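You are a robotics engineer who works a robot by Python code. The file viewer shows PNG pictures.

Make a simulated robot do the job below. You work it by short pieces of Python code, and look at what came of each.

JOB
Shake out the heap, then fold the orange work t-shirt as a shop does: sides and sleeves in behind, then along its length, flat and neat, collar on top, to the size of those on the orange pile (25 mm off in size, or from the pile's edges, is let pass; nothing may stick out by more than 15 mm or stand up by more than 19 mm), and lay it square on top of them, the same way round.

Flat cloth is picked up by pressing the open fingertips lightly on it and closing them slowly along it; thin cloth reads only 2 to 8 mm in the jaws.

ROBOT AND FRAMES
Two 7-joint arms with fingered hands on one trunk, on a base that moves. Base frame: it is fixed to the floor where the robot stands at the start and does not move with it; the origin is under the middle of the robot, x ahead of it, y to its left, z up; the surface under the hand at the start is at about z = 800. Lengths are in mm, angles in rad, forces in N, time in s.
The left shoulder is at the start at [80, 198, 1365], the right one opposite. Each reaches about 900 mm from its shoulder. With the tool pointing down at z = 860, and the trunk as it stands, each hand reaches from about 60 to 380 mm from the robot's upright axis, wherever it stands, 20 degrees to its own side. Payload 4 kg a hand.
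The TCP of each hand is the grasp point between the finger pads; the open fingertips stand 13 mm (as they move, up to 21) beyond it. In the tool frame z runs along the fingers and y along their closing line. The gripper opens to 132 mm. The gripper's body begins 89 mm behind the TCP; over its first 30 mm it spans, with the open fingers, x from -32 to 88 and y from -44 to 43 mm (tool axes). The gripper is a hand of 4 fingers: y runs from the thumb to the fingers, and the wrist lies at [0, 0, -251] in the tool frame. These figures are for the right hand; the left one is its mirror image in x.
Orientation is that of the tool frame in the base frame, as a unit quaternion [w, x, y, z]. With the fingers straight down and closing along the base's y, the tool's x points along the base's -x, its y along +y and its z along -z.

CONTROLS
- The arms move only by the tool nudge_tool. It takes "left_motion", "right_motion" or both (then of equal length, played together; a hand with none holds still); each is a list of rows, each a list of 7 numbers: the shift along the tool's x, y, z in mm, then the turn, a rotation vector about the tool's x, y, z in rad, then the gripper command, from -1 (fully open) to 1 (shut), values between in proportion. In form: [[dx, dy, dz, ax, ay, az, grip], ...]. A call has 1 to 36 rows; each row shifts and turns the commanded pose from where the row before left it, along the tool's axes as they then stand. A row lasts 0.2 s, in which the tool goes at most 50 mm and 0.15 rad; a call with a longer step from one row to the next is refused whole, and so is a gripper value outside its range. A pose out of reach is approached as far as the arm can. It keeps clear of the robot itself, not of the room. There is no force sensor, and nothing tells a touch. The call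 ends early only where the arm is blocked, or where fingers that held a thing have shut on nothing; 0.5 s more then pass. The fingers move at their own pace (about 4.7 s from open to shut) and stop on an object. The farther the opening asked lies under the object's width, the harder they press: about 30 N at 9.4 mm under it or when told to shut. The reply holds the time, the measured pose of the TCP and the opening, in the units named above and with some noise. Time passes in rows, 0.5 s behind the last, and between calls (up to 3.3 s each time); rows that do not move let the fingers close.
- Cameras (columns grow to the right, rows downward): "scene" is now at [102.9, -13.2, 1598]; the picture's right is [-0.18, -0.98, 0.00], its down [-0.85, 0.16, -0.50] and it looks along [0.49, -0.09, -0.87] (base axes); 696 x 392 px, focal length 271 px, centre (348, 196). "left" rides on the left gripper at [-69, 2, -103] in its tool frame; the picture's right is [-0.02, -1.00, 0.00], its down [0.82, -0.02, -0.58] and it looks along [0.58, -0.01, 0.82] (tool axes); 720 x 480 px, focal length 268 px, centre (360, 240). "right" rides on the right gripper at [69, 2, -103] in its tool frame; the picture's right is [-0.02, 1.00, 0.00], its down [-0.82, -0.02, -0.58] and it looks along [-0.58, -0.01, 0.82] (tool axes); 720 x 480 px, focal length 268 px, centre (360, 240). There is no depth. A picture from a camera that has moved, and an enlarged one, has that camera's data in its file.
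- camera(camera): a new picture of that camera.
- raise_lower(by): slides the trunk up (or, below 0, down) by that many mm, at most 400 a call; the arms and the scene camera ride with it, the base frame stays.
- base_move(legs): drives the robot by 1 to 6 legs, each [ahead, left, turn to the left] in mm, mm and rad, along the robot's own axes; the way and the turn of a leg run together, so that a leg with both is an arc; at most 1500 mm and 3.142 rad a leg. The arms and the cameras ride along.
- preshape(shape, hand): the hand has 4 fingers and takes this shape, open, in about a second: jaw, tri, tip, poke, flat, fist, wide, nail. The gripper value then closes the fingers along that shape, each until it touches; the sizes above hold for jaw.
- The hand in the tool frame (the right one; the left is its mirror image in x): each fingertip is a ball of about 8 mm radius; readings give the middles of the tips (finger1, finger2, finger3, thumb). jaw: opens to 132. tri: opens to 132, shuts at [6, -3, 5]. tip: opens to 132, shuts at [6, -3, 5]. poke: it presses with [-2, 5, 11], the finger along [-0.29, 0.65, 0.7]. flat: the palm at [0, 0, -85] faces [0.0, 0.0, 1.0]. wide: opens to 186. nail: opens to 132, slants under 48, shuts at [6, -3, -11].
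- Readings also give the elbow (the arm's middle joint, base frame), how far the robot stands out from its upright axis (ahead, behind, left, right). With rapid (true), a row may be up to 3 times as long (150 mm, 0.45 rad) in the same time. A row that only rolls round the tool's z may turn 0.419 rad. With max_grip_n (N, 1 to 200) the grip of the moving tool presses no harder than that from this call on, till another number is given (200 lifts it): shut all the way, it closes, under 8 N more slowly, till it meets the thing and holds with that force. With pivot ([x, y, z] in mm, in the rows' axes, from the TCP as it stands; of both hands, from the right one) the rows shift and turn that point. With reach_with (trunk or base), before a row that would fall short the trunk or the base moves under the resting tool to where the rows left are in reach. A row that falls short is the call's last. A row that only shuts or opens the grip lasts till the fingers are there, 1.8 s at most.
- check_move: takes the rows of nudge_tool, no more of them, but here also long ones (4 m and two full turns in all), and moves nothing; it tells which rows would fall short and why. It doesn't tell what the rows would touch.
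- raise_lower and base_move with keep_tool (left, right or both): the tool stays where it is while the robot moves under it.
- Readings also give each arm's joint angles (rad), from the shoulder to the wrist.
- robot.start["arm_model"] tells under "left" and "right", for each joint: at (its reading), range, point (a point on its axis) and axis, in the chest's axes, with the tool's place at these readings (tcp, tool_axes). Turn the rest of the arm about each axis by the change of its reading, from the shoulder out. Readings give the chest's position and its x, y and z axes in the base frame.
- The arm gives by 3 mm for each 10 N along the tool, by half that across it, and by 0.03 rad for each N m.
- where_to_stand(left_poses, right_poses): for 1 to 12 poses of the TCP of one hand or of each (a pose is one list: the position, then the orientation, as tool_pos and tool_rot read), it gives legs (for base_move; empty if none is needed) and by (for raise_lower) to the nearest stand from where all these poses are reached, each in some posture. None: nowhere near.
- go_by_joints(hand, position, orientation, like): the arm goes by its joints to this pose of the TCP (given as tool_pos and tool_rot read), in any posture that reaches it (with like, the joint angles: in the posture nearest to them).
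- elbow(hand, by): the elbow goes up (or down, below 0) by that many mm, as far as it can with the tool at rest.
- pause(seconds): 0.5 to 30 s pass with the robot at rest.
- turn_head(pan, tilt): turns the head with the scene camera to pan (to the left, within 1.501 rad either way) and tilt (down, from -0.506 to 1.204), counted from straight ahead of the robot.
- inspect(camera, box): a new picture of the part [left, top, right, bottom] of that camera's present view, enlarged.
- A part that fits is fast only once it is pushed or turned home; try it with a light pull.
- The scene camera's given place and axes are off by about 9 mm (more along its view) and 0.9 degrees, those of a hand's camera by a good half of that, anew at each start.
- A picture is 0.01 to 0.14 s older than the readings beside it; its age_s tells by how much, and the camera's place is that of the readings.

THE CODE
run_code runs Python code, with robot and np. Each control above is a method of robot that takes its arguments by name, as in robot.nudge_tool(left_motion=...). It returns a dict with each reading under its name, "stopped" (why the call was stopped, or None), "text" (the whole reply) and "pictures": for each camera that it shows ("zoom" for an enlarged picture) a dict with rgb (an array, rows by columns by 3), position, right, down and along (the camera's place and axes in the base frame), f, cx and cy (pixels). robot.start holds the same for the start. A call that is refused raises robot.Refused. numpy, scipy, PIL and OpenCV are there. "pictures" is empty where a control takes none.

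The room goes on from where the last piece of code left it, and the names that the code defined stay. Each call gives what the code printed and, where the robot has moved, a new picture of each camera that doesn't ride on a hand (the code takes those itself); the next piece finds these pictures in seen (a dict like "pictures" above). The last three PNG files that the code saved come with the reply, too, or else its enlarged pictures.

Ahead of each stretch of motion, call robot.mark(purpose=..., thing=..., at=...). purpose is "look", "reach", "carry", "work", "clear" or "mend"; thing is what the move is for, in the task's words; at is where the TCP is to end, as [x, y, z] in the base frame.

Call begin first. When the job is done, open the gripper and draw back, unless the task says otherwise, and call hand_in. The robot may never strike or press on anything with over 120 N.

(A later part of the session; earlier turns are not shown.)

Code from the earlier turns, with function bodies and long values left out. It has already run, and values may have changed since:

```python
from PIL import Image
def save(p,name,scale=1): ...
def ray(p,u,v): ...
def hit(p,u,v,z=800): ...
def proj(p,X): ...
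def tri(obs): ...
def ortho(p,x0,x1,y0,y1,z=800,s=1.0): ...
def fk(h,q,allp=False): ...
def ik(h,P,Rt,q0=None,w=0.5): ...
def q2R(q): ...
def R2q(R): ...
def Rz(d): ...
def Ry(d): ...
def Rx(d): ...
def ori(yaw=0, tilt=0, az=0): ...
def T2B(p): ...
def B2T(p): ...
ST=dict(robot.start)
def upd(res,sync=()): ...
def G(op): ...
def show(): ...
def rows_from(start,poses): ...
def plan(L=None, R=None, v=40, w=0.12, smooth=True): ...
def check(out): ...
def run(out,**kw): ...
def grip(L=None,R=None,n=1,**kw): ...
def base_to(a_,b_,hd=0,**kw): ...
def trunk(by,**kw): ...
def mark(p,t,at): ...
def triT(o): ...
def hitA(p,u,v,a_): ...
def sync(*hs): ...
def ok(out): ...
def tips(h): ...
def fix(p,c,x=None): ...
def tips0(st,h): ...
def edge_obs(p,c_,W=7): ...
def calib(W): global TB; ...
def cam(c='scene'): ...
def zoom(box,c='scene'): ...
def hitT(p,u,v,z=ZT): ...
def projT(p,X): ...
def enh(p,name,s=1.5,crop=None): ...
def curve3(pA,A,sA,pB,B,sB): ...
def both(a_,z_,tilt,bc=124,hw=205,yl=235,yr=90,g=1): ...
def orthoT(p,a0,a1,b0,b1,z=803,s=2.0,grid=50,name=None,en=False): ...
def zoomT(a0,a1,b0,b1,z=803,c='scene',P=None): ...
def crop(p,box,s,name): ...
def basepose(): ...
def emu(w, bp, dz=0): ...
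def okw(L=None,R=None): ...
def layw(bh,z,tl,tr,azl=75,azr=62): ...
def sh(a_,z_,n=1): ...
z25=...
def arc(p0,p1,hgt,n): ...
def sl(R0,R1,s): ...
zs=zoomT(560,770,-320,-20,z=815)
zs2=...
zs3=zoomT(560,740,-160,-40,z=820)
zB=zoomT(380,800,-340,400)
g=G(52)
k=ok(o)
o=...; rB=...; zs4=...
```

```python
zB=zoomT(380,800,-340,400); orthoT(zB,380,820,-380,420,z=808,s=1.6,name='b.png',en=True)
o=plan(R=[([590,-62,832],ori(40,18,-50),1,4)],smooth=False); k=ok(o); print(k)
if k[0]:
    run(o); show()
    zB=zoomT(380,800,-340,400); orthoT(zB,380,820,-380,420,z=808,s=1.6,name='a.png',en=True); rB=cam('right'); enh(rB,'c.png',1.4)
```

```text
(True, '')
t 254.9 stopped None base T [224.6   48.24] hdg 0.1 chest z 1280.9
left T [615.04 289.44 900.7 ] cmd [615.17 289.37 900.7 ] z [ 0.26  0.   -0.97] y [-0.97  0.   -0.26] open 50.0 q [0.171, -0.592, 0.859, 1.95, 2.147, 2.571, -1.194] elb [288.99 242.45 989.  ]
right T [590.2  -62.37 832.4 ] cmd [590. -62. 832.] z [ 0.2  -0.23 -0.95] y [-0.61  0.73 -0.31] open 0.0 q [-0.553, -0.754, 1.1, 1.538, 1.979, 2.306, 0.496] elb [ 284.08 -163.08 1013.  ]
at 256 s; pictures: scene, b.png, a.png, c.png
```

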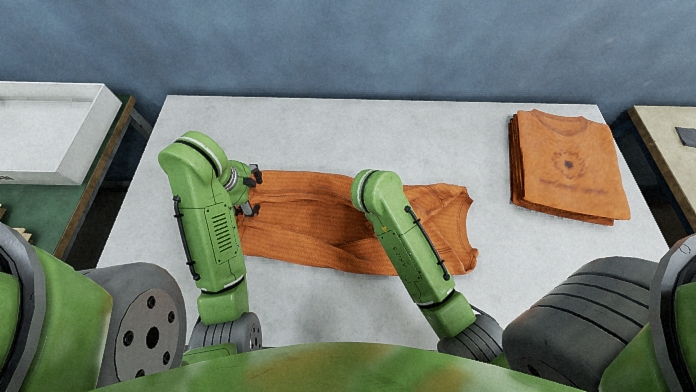

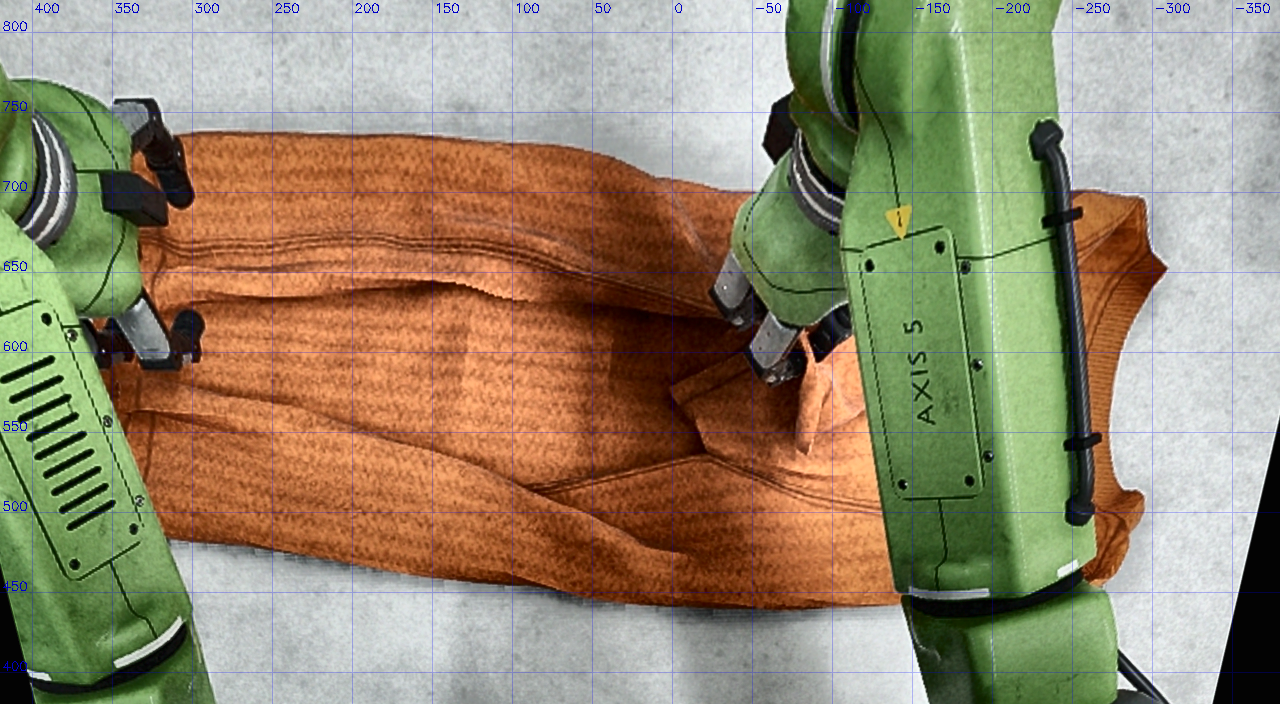

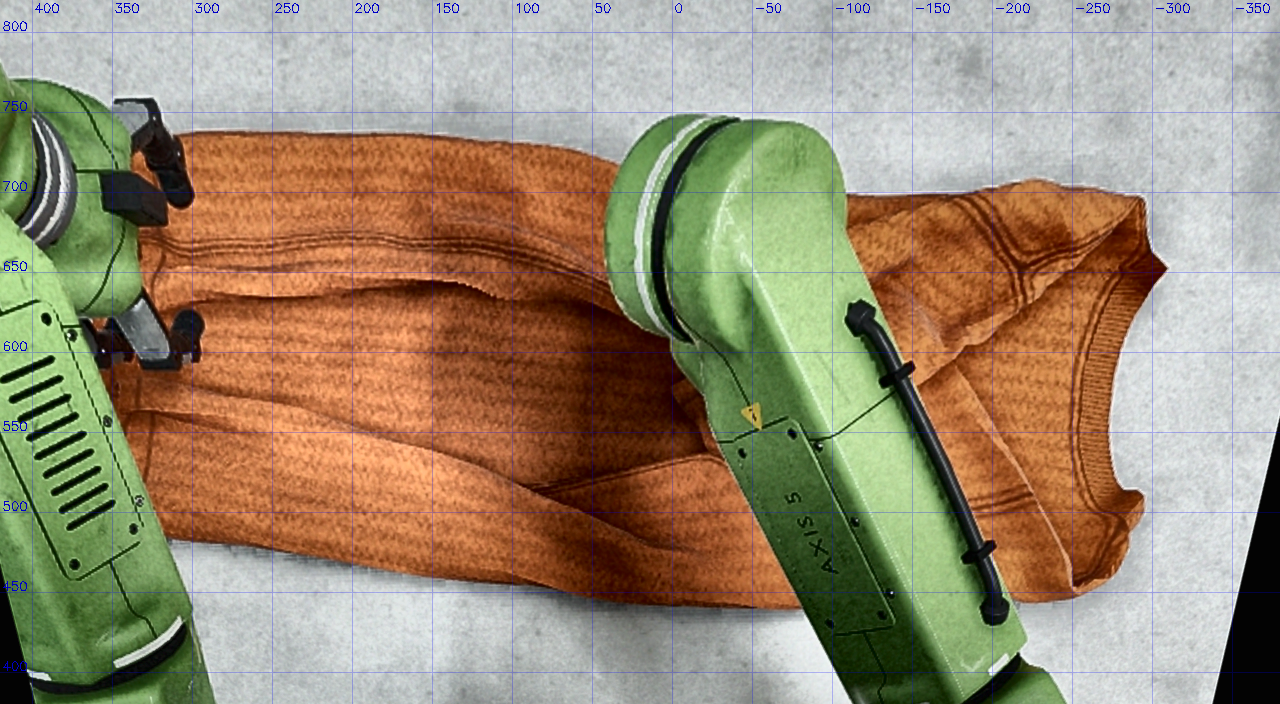

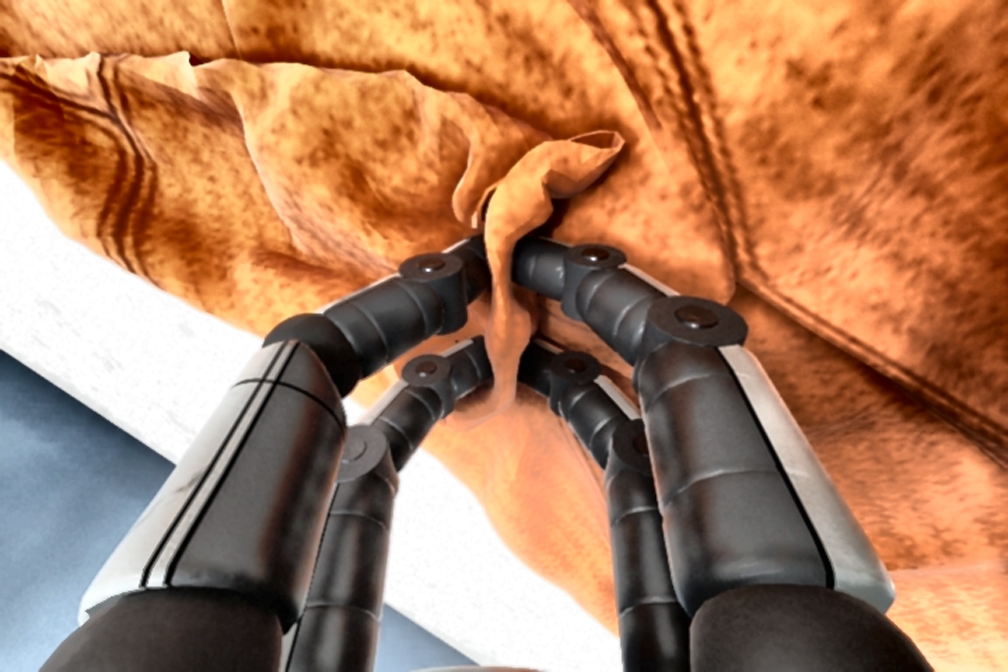

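```python
sync(); g=G(44)
mark('clear','far sleeve of the t-shirt',[500,-60,930])
o=plan(R=[([594,-62,832],None,g,3),([586,-48,832],None,g,3),([566,-14,835],None,g,4),([545,-10,880],ori(40,12,-50),g,2),([500,-30,930],ori(40,15,-20),g,3)],smooth=False); k=ok(o); print(k)
if k[0]:
    run(o); show()
    zB=zoomT(380,800,-340,400); orthoT(zB,380,820,-380,420,z=808,s=1.6,name='a.png',en=True); rB=cam('right'); enh(rB,'c.png',1.4)
```

```text
(True, '')
t 259.7 stopped None base T [224.6   48.24] hdg 0.1 chest z 1280.7
left T [614.95 289.4  900.9 ] cmd [615.04 289.44 900.7 ] z [ 0.26  0.   -0.97] y [-0.97  0.   -0.26] open 50.0 q [0.171, -0.592, 0.859, 1.95, 2.147, 2.573, -1.196] elb [288.99 242.45 989.  ]
right T [499.72 -30.76 930.9 ] cmd [500. -30. 930.] z [ 0.24 -0.09 -0.97] y [-0.62  0.75 -0.23] open 43.8 q [-0.815, -1.129, 1.304, 1.929, 1.791, 2.627, 0.485] elb [ 246.01 -214.61 1050.  ]
at 260 s; pictures: scene, a.png, c.png
```

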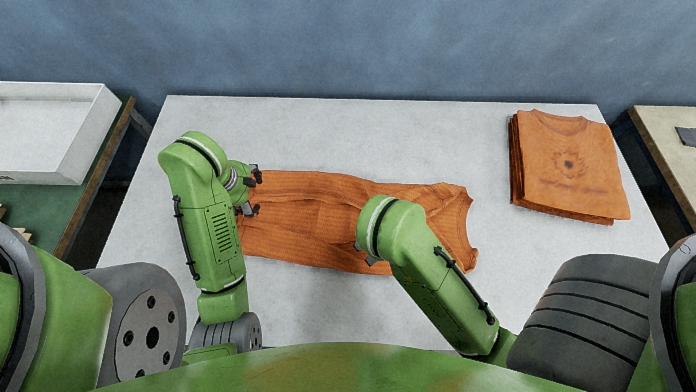

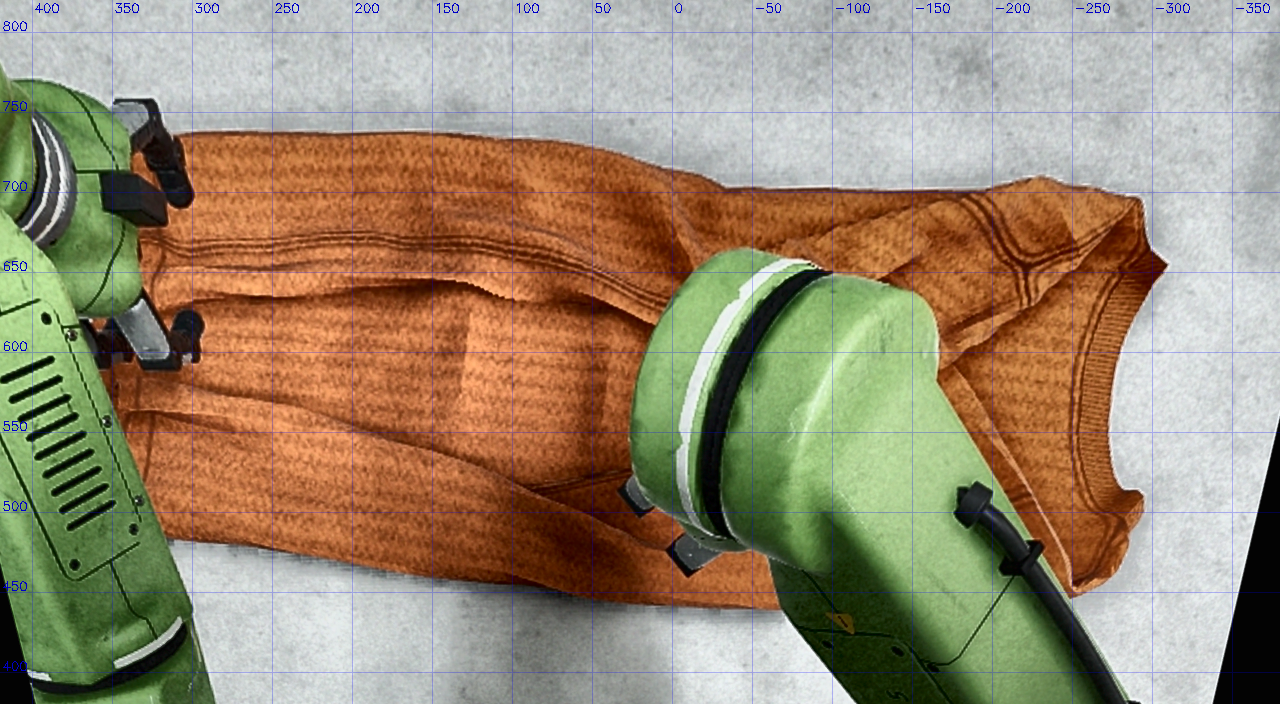

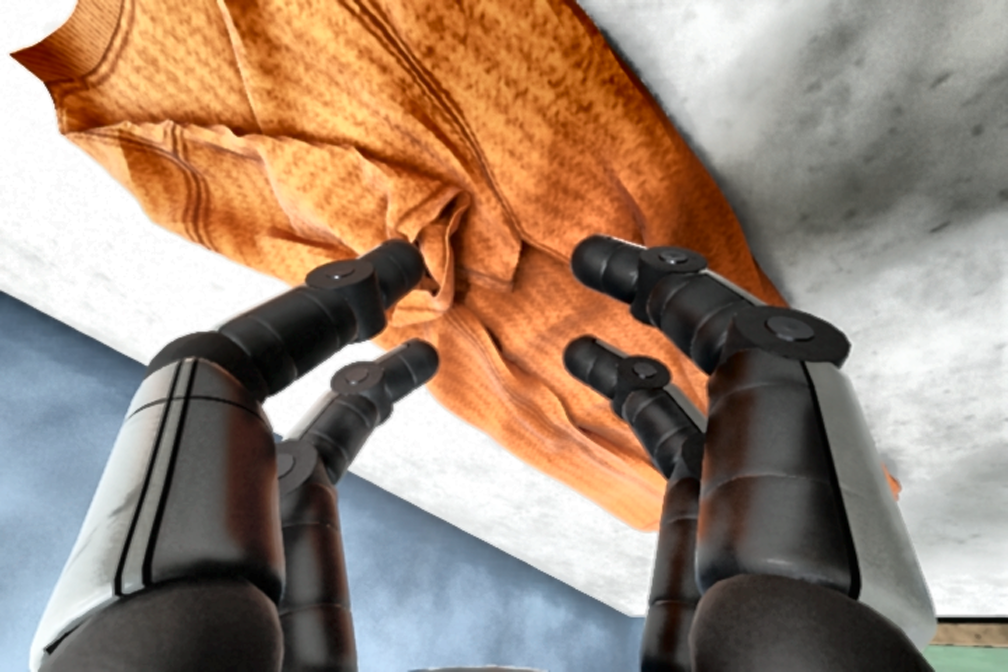

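```python
rz1=zoom([230,80,390,260],'right'); enh(rz1,'b.png',1.4)
sync()
o=plan(R=[([560,-200,930],ori(20,8,0),None),([560,-330,925],ori(0,5,-90),None)],v=40); k=ok(o); print(k)
if k[0]:
    mark('look','far sleeve of the t-shirt',[560,-330,925])
    run(o); show()
    zs5=zoomT(500,740,-230,30,z=820); enh(zs5,'a.png',1.8)
    zB=zoomT(380,800,-340,400); orthoT(zB,380,820,-380,420,z=808,s=1.6,name='c.png',en=True)
```

```text
(False, "right hand would fall short: row 5, 6, 7, 8, 9 (row 5: the arm would meet the robot's body; short by 27.0 mm and 0.052 rad; the last pose is in reach ")
at 260 s; pictures: scene, b.png
```

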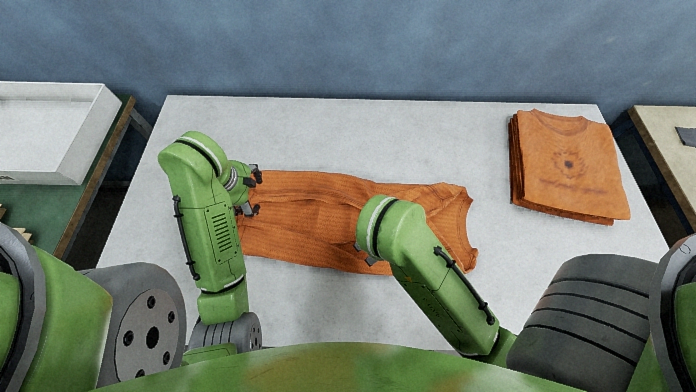

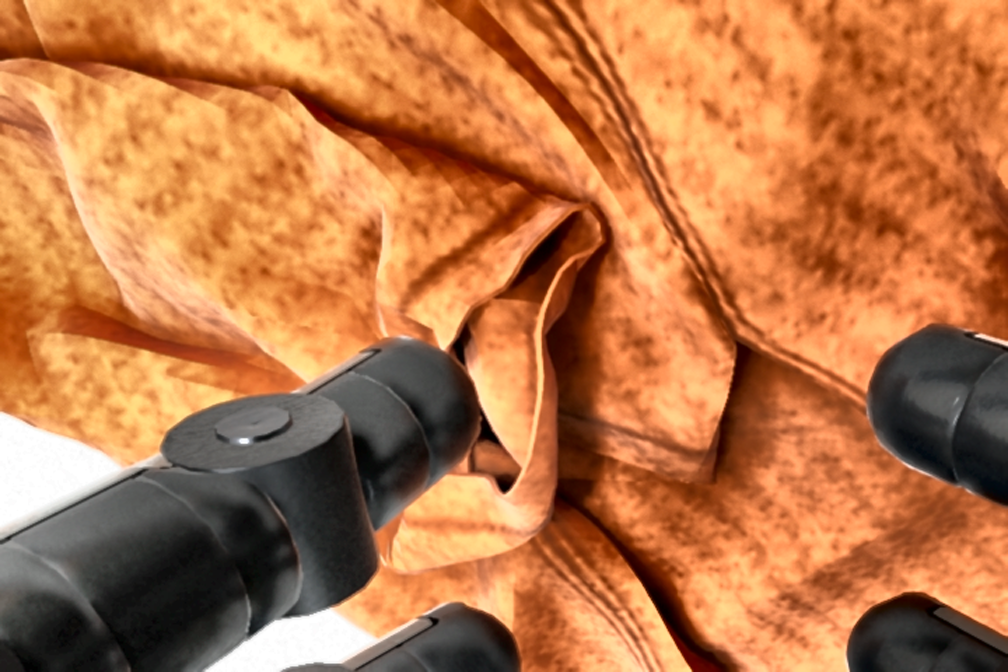

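```python
sync(); show()
p=cam('scene'); enh(p,'s.png',2)
pr=cam('right'); enh(pr,'r.png',1.5)
pl=cam('left'); enh(pl,'l.png',1.5)
```

```text
t 259.7 stopped None base T [224.6   48.24] hdg 0.1 chest z 1280.7
left T [614.95 289.4  900.9 ] cmd [614.95 289.4  900.9 ] z [ 0.26  0.   -0.97] y [-0.97  0.   -0.26] open 50.0 q [0.171, -0.592, 0.859, 1.95, 2.147, 2.573, -1.196] elb [288.99 242.45 989.  ]
right T [499.72 -30.76 930.9 ] cmd [499.72 -30.76 930.9 ] z [ 0.24 -0.09 -0.97] y [-0.62  0.75 -0.23] open 43.8 q [-0.815, -1.129, 1.304, 1.929, 1.791, 2.627, 0.485] elb [ 246.01 -214.61 1050.  ]
at 260 s; pictures: s.png, r.png, l.png
```

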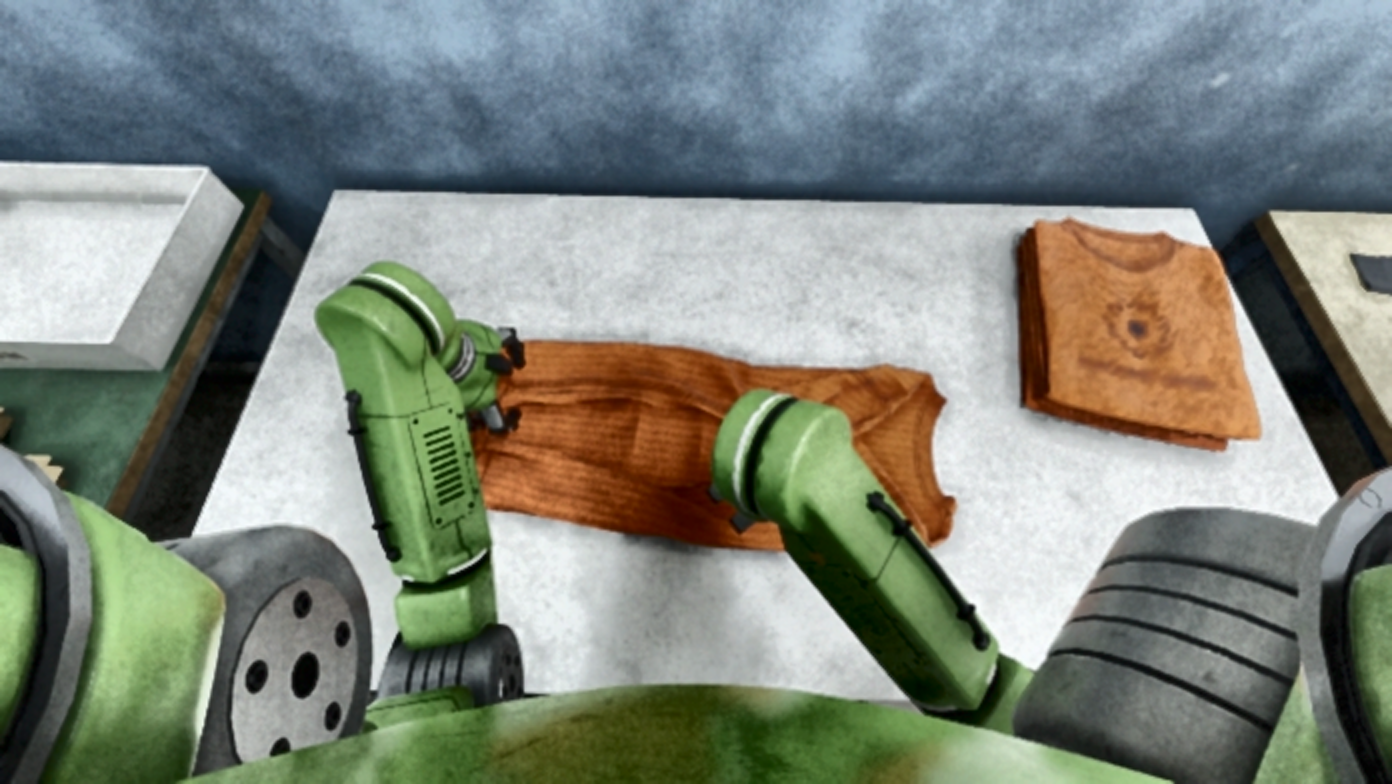

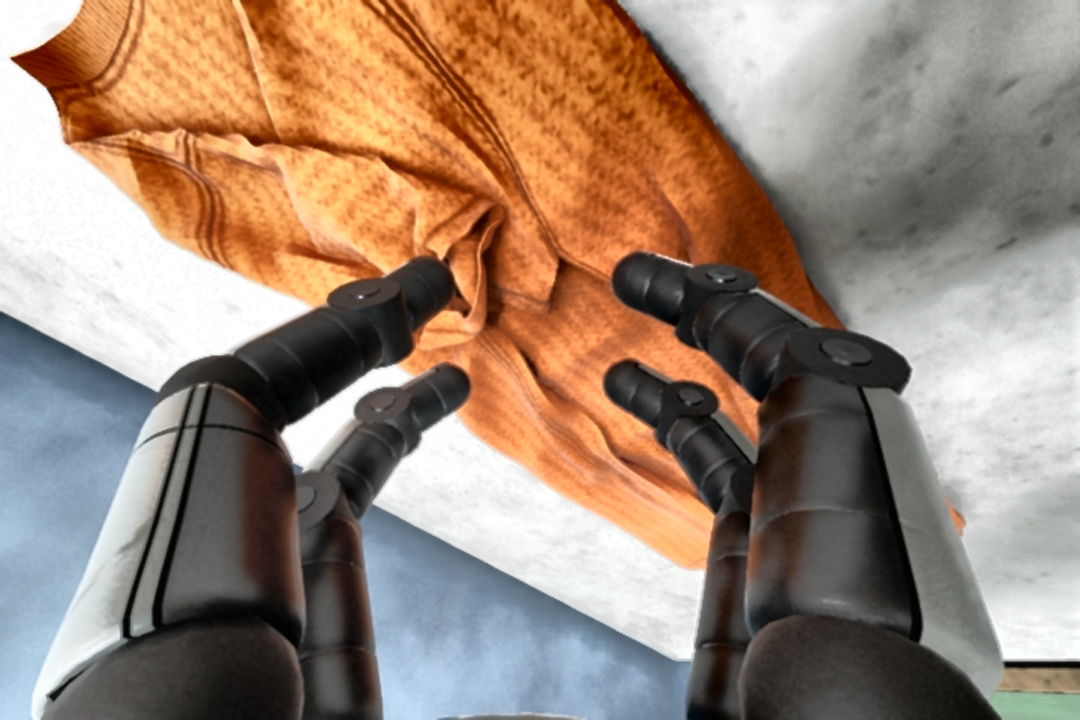

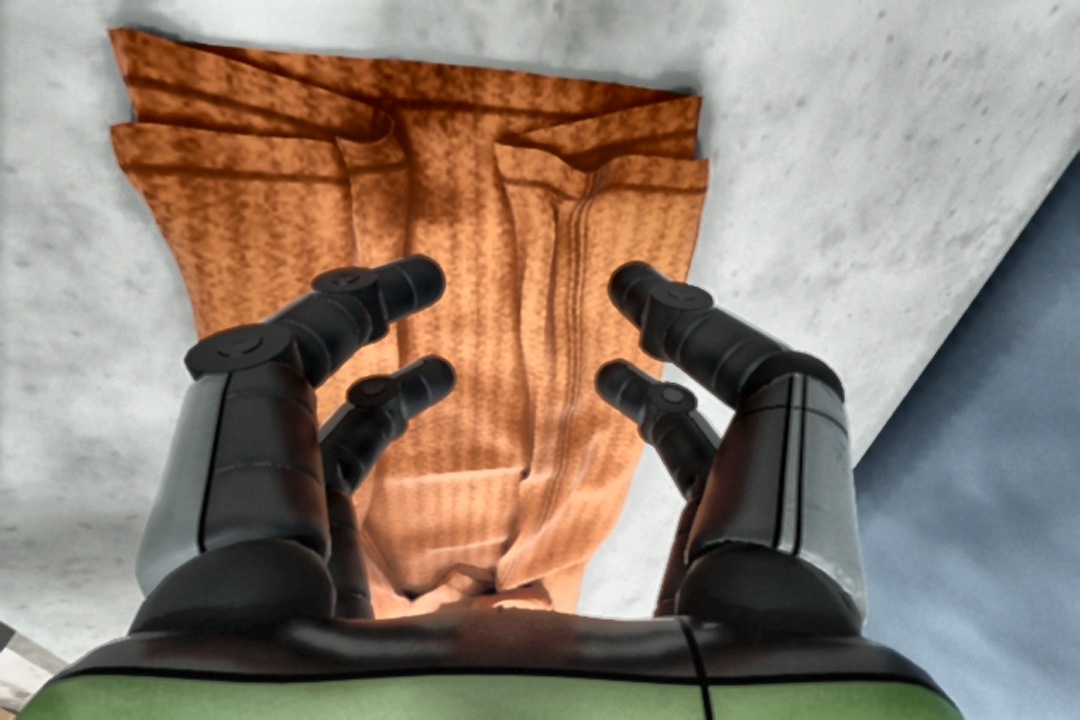

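```python
sync(); show()
zr=zoom([200,80,440,280],'right'); enh(zr,'zr.png',1.5)
zl=zoom([240,300,440,420],'left'); enh(zl,'zl.png',1.5)
pr=cam('right'); orthoT(pr,400,800,-350,150,z=812,s=2.2,name='or.png',en=True)
print(B2T(pr['position']),B2T(zl['position']))
```

```text
t 259.7 stopped None base T [224.6   48.24] hdg 0.1 chest z 1280.7
left T [614.95 289.4  900.9 ] cmd [614.95 289.4  900.9 ] z [ 0.26  0.   -0.97] y [-0.97  0.   -0.26] open 50.0 q [0.171, -0.592, 0.859, 1.95, 2.147, 2.573, -1.196] elb [288.99 242.45 989.  ]
right T [499.72 -30.76 930.9 ] cmd [499.72 -30.76 930.9 ] z [ 0.24 -0.09 -0.97] y [-0.62  0.75 -0.23] open 43.8 q [-0.815, -1.129, 1.304, 1.929, 1.791, 2.627, 0.485] elb [ 246.01 -214.61 1050.  ]
[ 424.51  -60.87 1019.8 ] [ 589.57  360.38 1009.27]
at 260 s; pictures: zr.png, zl.png, or.png
```

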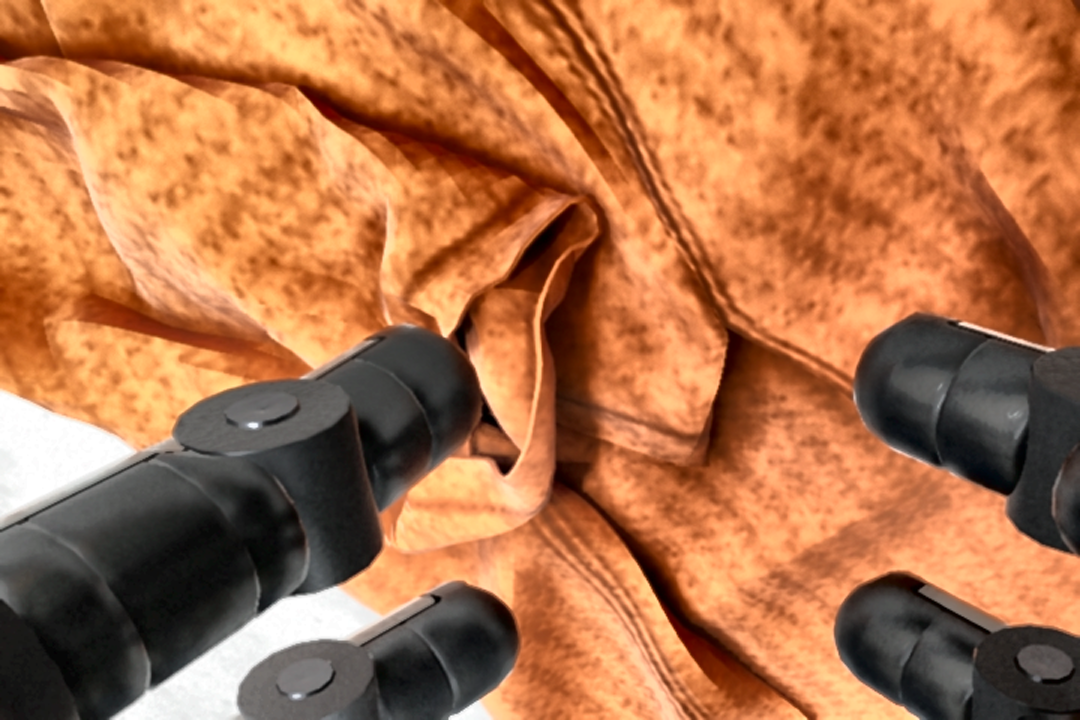

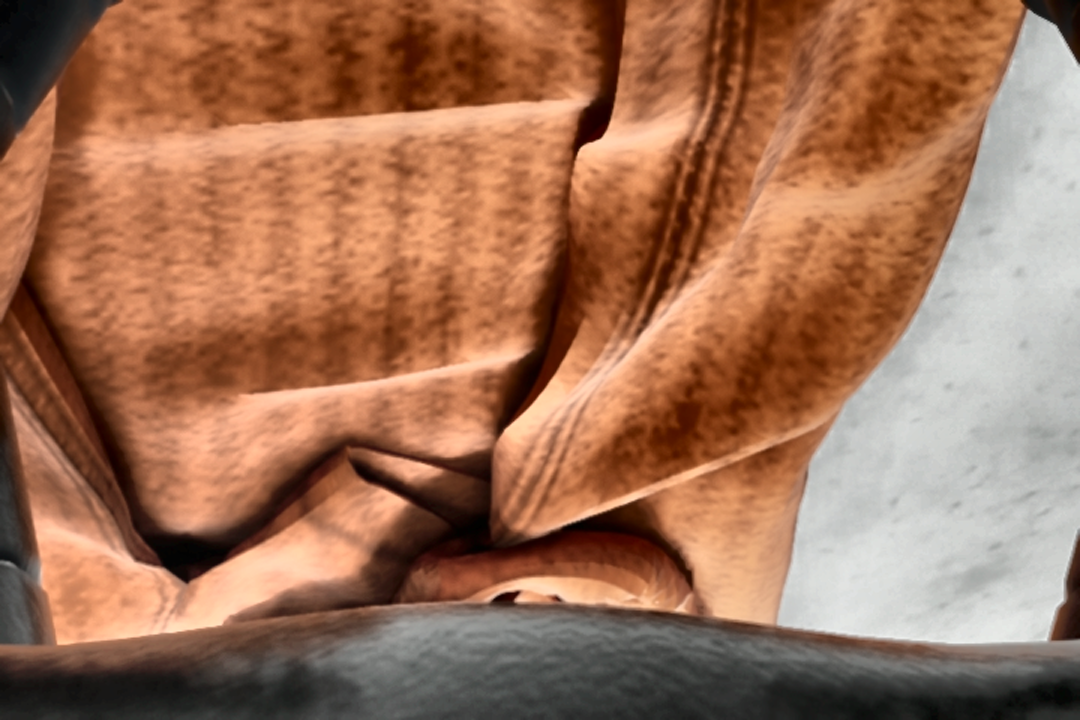

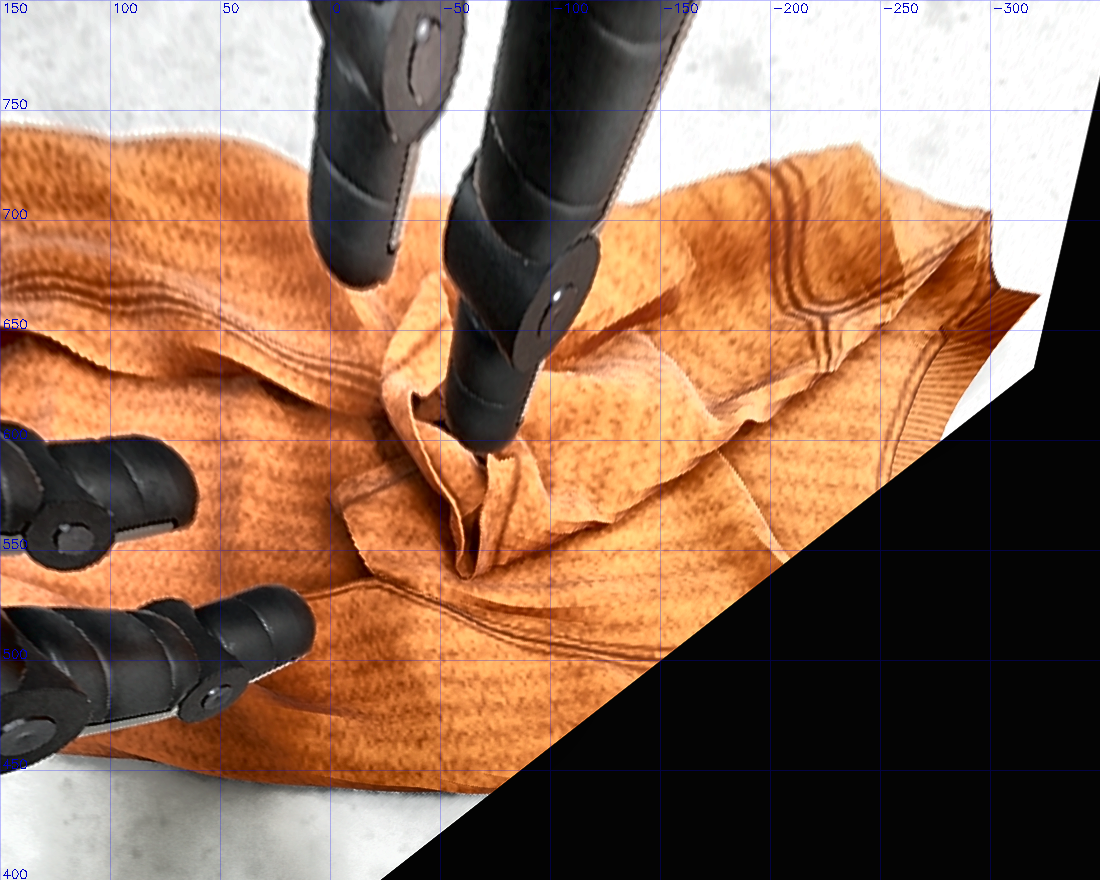

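```python
import os,time
print(os.getcwd(), sorted([(f,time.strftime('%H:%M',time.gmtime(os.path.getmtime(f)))) for f in os.listdir('.') if f.endswith('.png')],key=lambda x:x[1]))
pics=[(k,v) for k,v in list(globals().items()) if isinstance(v,dict) and 'rgb' in v]
for k,v in pics: print(k,np.asarray(v['rgb']).shape,np.round(B2T(v['position'])),round(v['f']))
```

```text
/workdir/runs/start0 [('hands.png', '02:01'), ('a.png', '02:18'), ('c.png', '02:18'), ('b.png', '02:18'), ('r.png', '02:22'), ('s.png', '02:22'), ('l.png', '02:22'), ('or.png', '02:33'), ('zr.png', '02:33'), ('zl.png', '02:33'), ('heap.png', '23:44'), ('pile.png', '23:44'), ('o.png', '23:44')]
p (392, 696, 3) [ 322.   51. 1506.] 271
l (480, 720, 3) [ 356.  282. 1101.] 268
r (480, 720, 3) [ 315.  -92. 1124.] 268
S0 (392, 696, 3) [ 101.   22. 1598.] 271
Z (392, 696, 3) [ 101.   22. 1598.] 818
H (392, 696, 3) [ 101.   22. 1598.] 886
a (480, 720, 3) [ 315.  -92. 1124.] 585
b (480, 720, 3) [ 356.  282. 1101.] 772
c (480, 720, 3) [ 315.  -92. 1124.] 613
hz (392, 696, 3) [ 101.   22. 1598.] 1364
b2 (480, 720, 3) [ 356.  282. 1101.] 990
S1 (392, 696, 3) [ 140.  106. 1598.] 271
hz1 (392, 696, 3) [ 140.  106. 1598.] 1182
r1 (480, 720, 3) [ 303.  -73. 1124.] 268
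l1 (480, 720, 3) [ 468.  266. 1102.] 268
S2 (392, 696, 3) [ 170.  123. 1629.] 271
zl (480, 720, 3) [ 590.  360. 1009.] 965
S3 (392, 696, 3) [ 179.  123. 1670.] 271
z3 (392, 696, 3) [ 179.  123. 1670.] 443
r3 (480, 720, 3) [ 523.   42. 1626.] 268
l4 (480, 720, 3) [ 434.  223. 1439.] 268
z4 (392, 696, 3) [ 179.  123. 1670.] 967
S4 (392, 696, 3) [ 179.  123. 1670.] 271
zt (392, 696, 3) [ 179.  123. 1670.] 1156
l4f (480, 720, 3) [ 425.  221. 1442.] 268
z4f (392, 696, 3) [ 181.  127. 1666.] 967
l5 (480, 720, 3) [ 494.  178. 1458.] 268
z5 (392, 696, 3) [ 182.  127. 1670.] 380
S5 (392, 696, 3) [ 181.  126. 1669.] 271
zu (392, 696, 3) [ 181.  126. 1669.] 591
S6 (392, 696, 3) [ 171.  126. 1628.] 271
z6 (392, 696, 3) [ 171.  126. 1628.] 506
r6 (480, 720, 3) [ 462. -150. 1267.] 268
z7 (392, 696, 3) [ 171.  126. 1628.] 1330
r7 (480, 720, 3) [ 462. -150. 1267.] 613
l7 (480, 720, 3) [ 506.  234. 1690.] 268
z8 (392, 696, 3) [ 171.  127. 1628.] 1330
r8 (480, 720, 3) [ 425.   30. 1268.] 268
r9 (480, 720, 3) [ 425.   30. 1268.] 990
z9 (392, 696, 3) [ 171.  127. 1628.] 1636
r10 (480, 720, 3) [ 425.   30. 1268.] 990
z10 (392, 696, 3) [ 171.  127. 1628.] 1182
l9 (480, 720, 3) [ 505.  234. 1690.] 804
l10 (480, 720, 3) [ 505.  234. 1690.] 757
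r11 (480, 720, 3) [ 425.   30. 1268.] 1072
r12 (480, 720, 3) [ 450.  137. 1282.] 268
S7 (392, 696, 3) [ 171.  127. 1635.] 271
z11 (392, 696, 3) [ 171.  127. 1635.] 839
z12 (392, 696, 3) [ 171.  127. 1635.] 760
S8 (392, 696, 3) [ 146.  127. 1595.] 271
z13 (392, 696, 3) [ 146.  127. 1595.] 1234
zp (392, 696, 3) [ 146.  127. 1595.] 1053
l14 (480, 720, 3) [725. 292. 992.] 268
S9 (392, 696, 3) [ 273.  128. 1601.] 271
lz (480, 720, 3) [ 589.  361. 1010.] 1072
S10 (392, 696, 3) [ 302.  127. 1649.] 271
z14 (392, 696, 3) [ 303.  129. 1651.] 409
r14 (480, 720, 3) [ 611.  -97. 1342.] 268
r15 (480, 720, 3) [ 611.  -97. 1342.] 585
z15 (392, 696, 3) [ 304.  128. 1649.] 1330
r16 (480, 720, 3) [ 611.  -97. 1342.] 677
r17 (480, 720, 3) [ 611.  -97. 1342.] 1609
z16 (392, 696, 3) [ 304.  128. 1649.] 967
r18 (480, 720, 3) [ 611.  -97. 1342.] 536
z17 (392, 696, 3) [ 304.  128. 1649.] 818
z18 (392, 696, 3) [ 304.  129. 1647.] 967
r19 (480, 720, 3) [ 617.   24. 1298.] 268
r20 (480, 720, 3) [ 646.   73. 1289.] 268
S11 (392, 696, 3) [ 304.  128. 1651.] 271
z19 (392, 696, 3) [ 304.  128. 1652.] 665
l15 (480, 720, 3) [ 606.  335. 1446.] 268
z20 (392, 696, 3) [ 303.  129. 1651.] 851
z21 (392, 696, 3) [ 304.  128. 1651.] 925
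l16 (480, 720, 3) [ 619.  201. 1305.] 268
l17 (480, 720, 3) [ 621.  182. 1401.] 858
z22 (392, 696, 3) [ 303.  128. 1651.] 2532
l18 (480, 720, 3) [ 621.  182. 1401.] 1072
z23 (392, 696, 3) [ 303.  128. 1651.] 1418
S8f (392, 696, 3) [ 146.  127. 1595.] 271
S1f (392, 696, 3) [ 138.  110. 1594.] 271
z24 (392, 696, 3) [ 304.  128. 1652.] 560
S12 (392, 696, 3) [ 233.  -64. 1618.] 271
S13 (392, 696, 3) [ 236. -322. 1618.] 271
z25 (392, 696, 3) [ 237. -322. 1618.] 449
lA (480, 720, 3) [ 435. -316. 1011.] 268
rA (480, 720, 3) [ 809. -327. 1001.] 268
SA (392, 696, 3) [ 237. -322. 1618.] 271
zpA (392, 696, 3) [ 237. -322. 1618.] 825
rz (480, 720, 3) [ 515. -177. 1002.] 536
SB (392, 696, 3) [ 157.  112. 1595.] 271
zB (392, 696, 3) [ 322.   51. 1506.] 619
lB (480, 720, 3) [ 589.  361. 1010.] 268
rB (480, 720, 3) [ 425.  -61. 1020.] 268
zs (392, 696, 3) [ 322.   51. 1505.] 1520
rs (480, 720, 3) [ 550. -186.  931.] 268
zs2 (392, 696, 3) [ 321.   51. 1505.] 1266
zs3 (392, 696, 3) [ 321.   51. 1505.] 1773
zs4 (392, 696, 3) [ 322.   52. 1506.] 1096
rz1 (480, 720, 3) [ 425.  -61. 1020.] 715
pr (480, 720, 3) [ 425.  -61. 1020.] 268
pl (480, 720, 3) [ 590.  360. 1009.] 268
zr (480, 720, 3) [ 425.  -61. 1020.] 644
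at 260 s; pictures: none, as the robot has not moved
```

```python
orthoT(z25,280,1000,-400,150,z=803,s=1.5,name='a.png',en=True)
ims=[orthoT(q,430,780,-340,60,z=815,s=1.7,en=True) for q in (zB,zs,zs2,zs3)]
Image.fromarray(np.vstack([np.hstack(ims[:2]),np.hstack(ims[2:])])).save('b.png')
orthoT(zs4,430,780,-340,60,z=815,s=2.5,en=True,name='c.png')
```

```text
at 260 s; pictures: a.png, b.png, c.png
```

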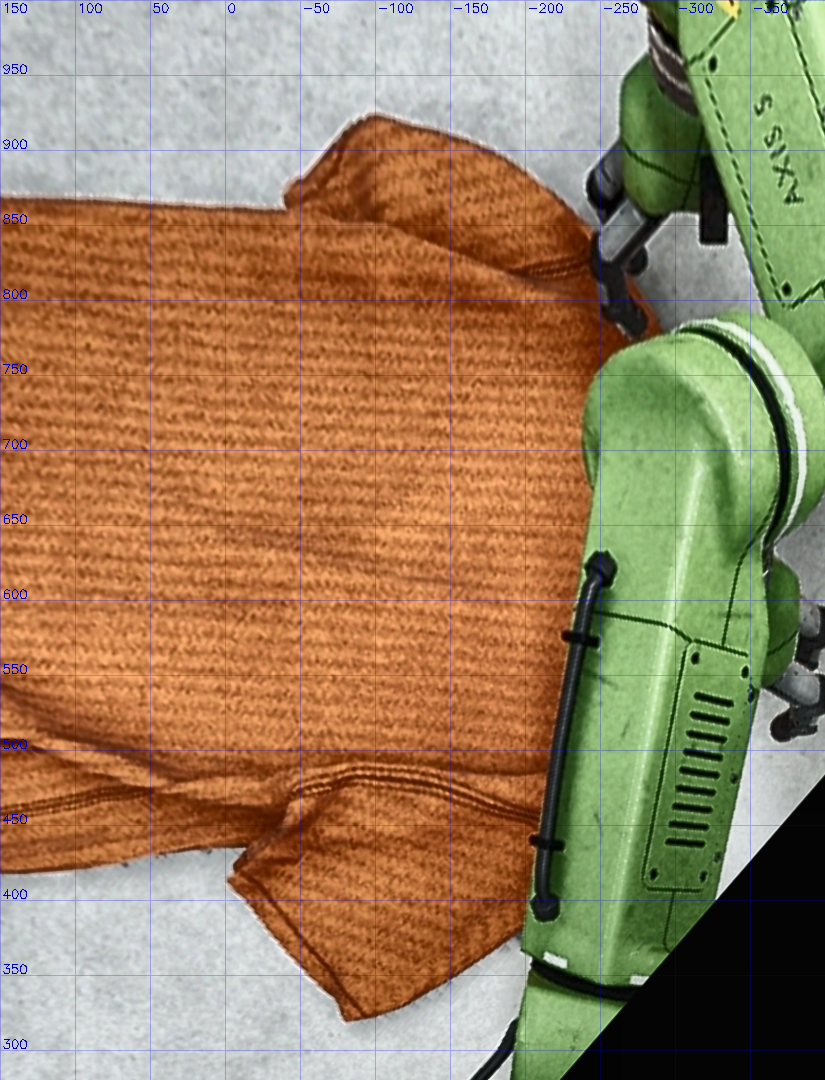

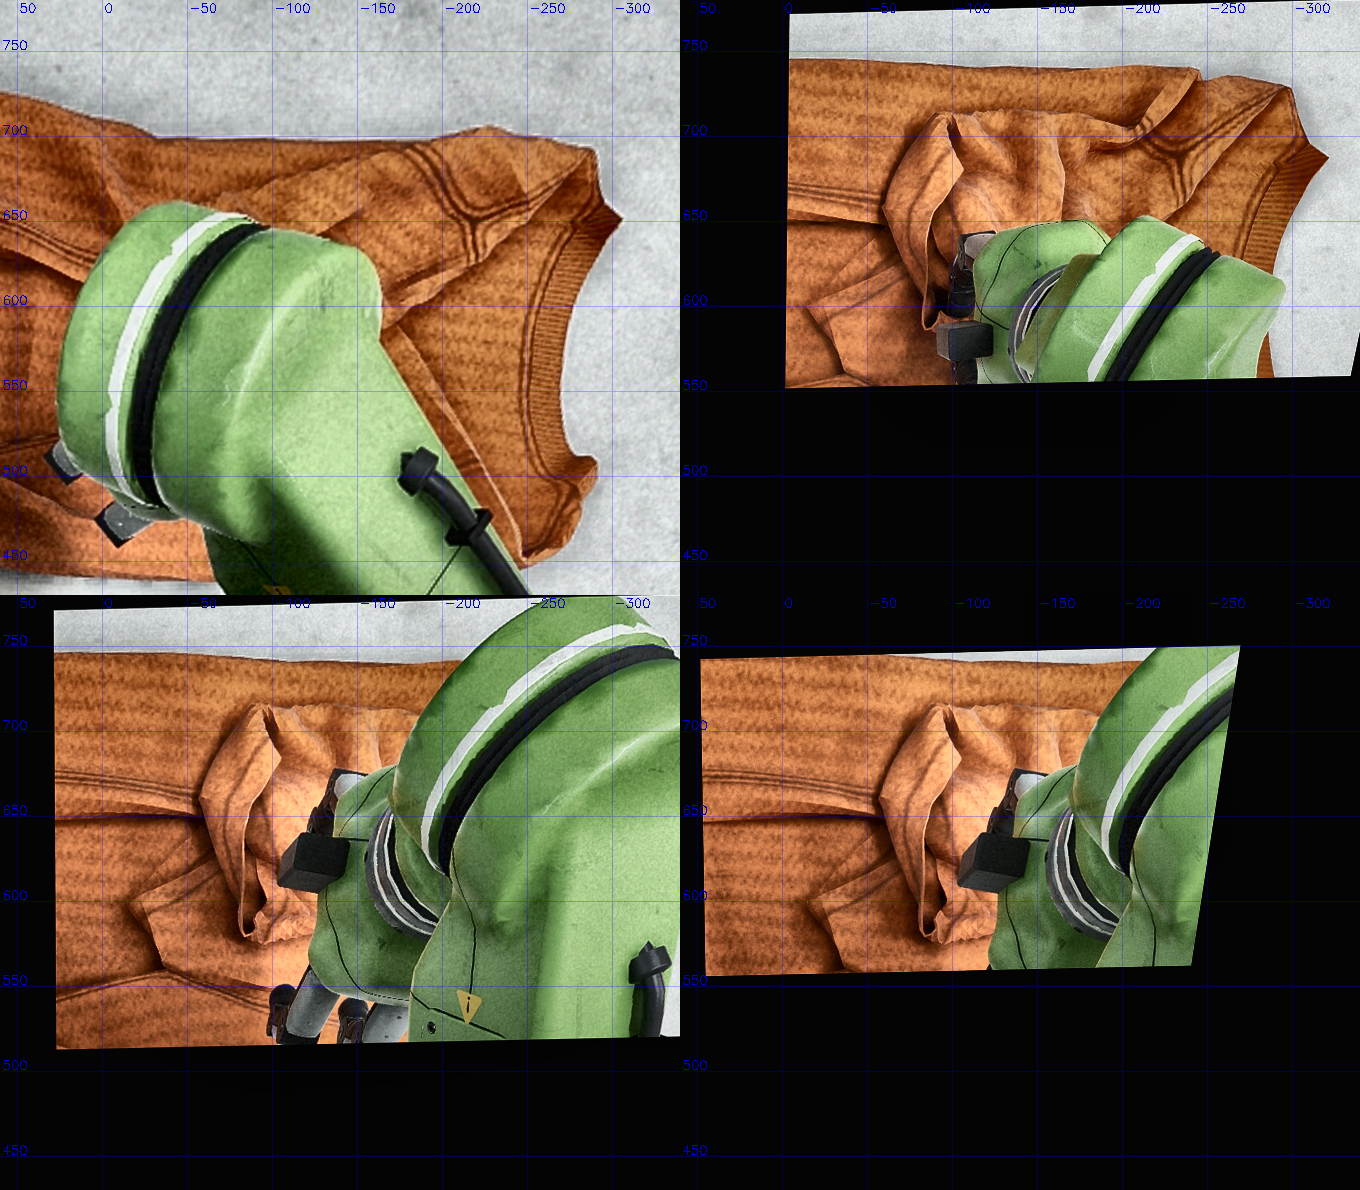

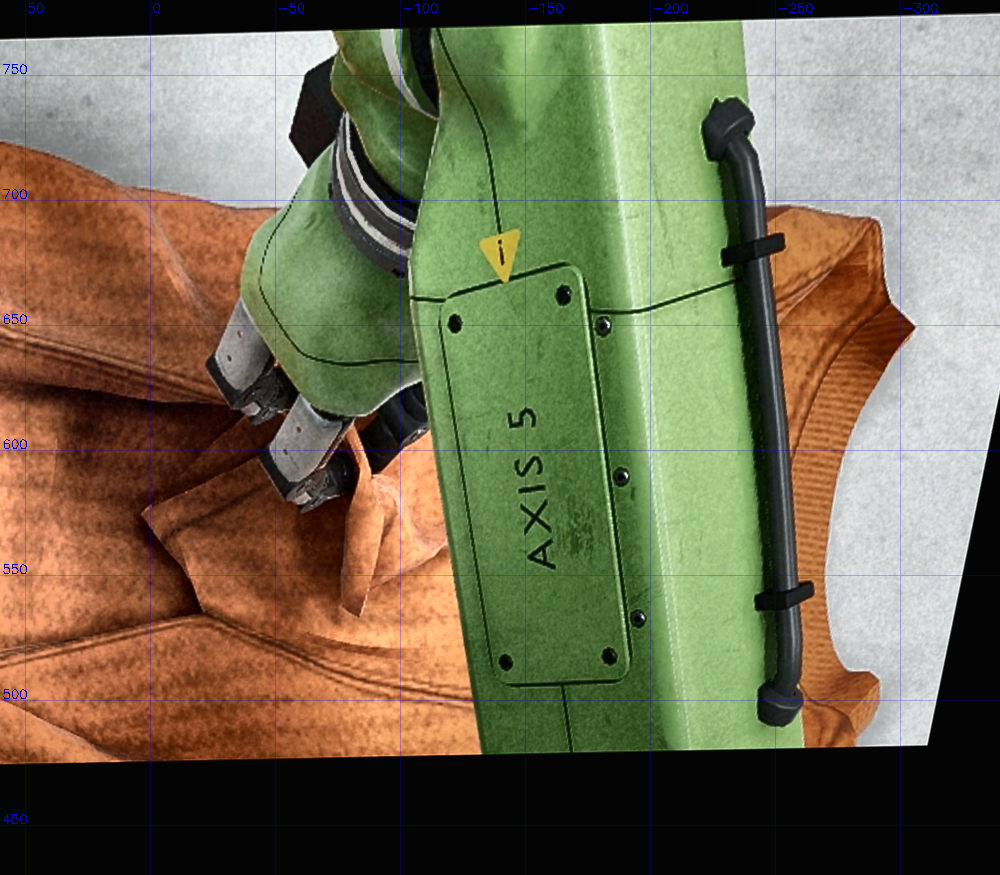

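```python
sync()
g=G(60)
for tl in (15,25,35,45):
    w=[((588,-48,895),ori(8,5,0),g),((588,-48,832),ori(8,5,0),g),((565,-52,868),ori(30,tl/2,-33),g),((528,-62,830),ori(57,tl,-33),g),((495,-40,850),ori(57,tl,-33),g),((480,-20,930),ori(57,tl,-33),g)]
    print(tl,ok(plan(R=w)))
for bp in ((150,48,0),(120,0,0),(150,-50,20),(150,-50,0)):
  for tl in (35,45,55):
    w=[((588,-48,895),ori(8,5,0),g),((588,-48,832),ori(8,5,0),g),((565,-52,868),ori(30,tl/2,-33),g),((528,-62,830),ori(57,tl,-33),g),((495,-40,850),ori(57,tl,-33),g),((480,-20,930),ori(57,tl,-33),g)]
    print(bp,tl,ok(plan(R=[emu(x,bp) for x in w])))
```

```text
15 (True, '')
25 (True, '')
35 (True, '')
45 (False, 'right hand would fall short: row 23 (row 23: joint 2, 6 at its end (1 is at the shoulder); short by 8.0 mm and 0.0 rad; the last pose is in reach with')
(150, 48, 0) 35 (True, '')
(150, 48, 0) 45 (True, '')
(150, 48, 0) 55 (True, '')
(120, 0, 0) 35 (True, '')
(120, 0, 0) 45 (True, '')
(120, 0, 0) 55 (True, '')
(150, -50, 20) 35 (True, '')
(150, -50, 20) 45 (True, '')
(150, -50, 20) 55 (True, '')
(150, -50, 0) 35 (True, '')
(150, -50, 0) 45 (True, '')
(150, -50, 0) 55 (False, 'right hand would fall short: row 21, 22, 23 (row 21: the arm would meet the other arm; short by 17.0 mm and 0.0 rad; the last pose is in reach with th')
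at 260 s; pictures: scene
```

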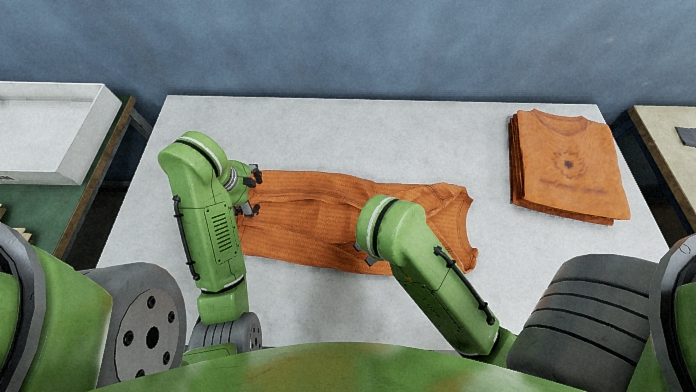

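```python
rC0=cam('right'); rC0z=zr
mark('mend','far sleeve cuff of the t-shirt',(588,-48,832))
run(plan(R=[((585,-48,900),ori(10,5,0),G(64))],v=30,w=0.11))
show()
rC1=cam('right'); enh(rC1,'a.png',1.5)
rC1z=zoom([240,100,480,300],'right'); enh(rC1z,'b.png',1.5)
orthoT(rC1,450,750,-250,100,z=835,s=2.8,name='c.png',en=True); print(B2T(rC1['position']))
```

```text
t 261.4 stopped None base T [224.6   48.24] hdg 0.1 chest z 1284.1
left T [615.07 289.34 900.8 ] cmd [614.95 289.4  900.9 ] z [ 0.26  0.   -0.97] y [-0.97  0.   -0.26] open 50.0 q [0.171, -0.585, 0.84, 1.957, 2.159, 2.557, -1.183] elb [288.05 242.12 991.  ]
right T [584.79 -48.47 899.  ] cmd [585. -48. 900.] z [ 0.09  0.   -1.  ] y [-0.17  0.99 -0.01] open 64.0 q [-0.372, -0.785, 1.272, 1.59, 2.004, 2.646, 0.66] elb [ 297.52 -153.07 1034.  ]
[511.73 -56.15 994.38]
at 261 s; pictures: scene, a.png, b.png, c.png
```

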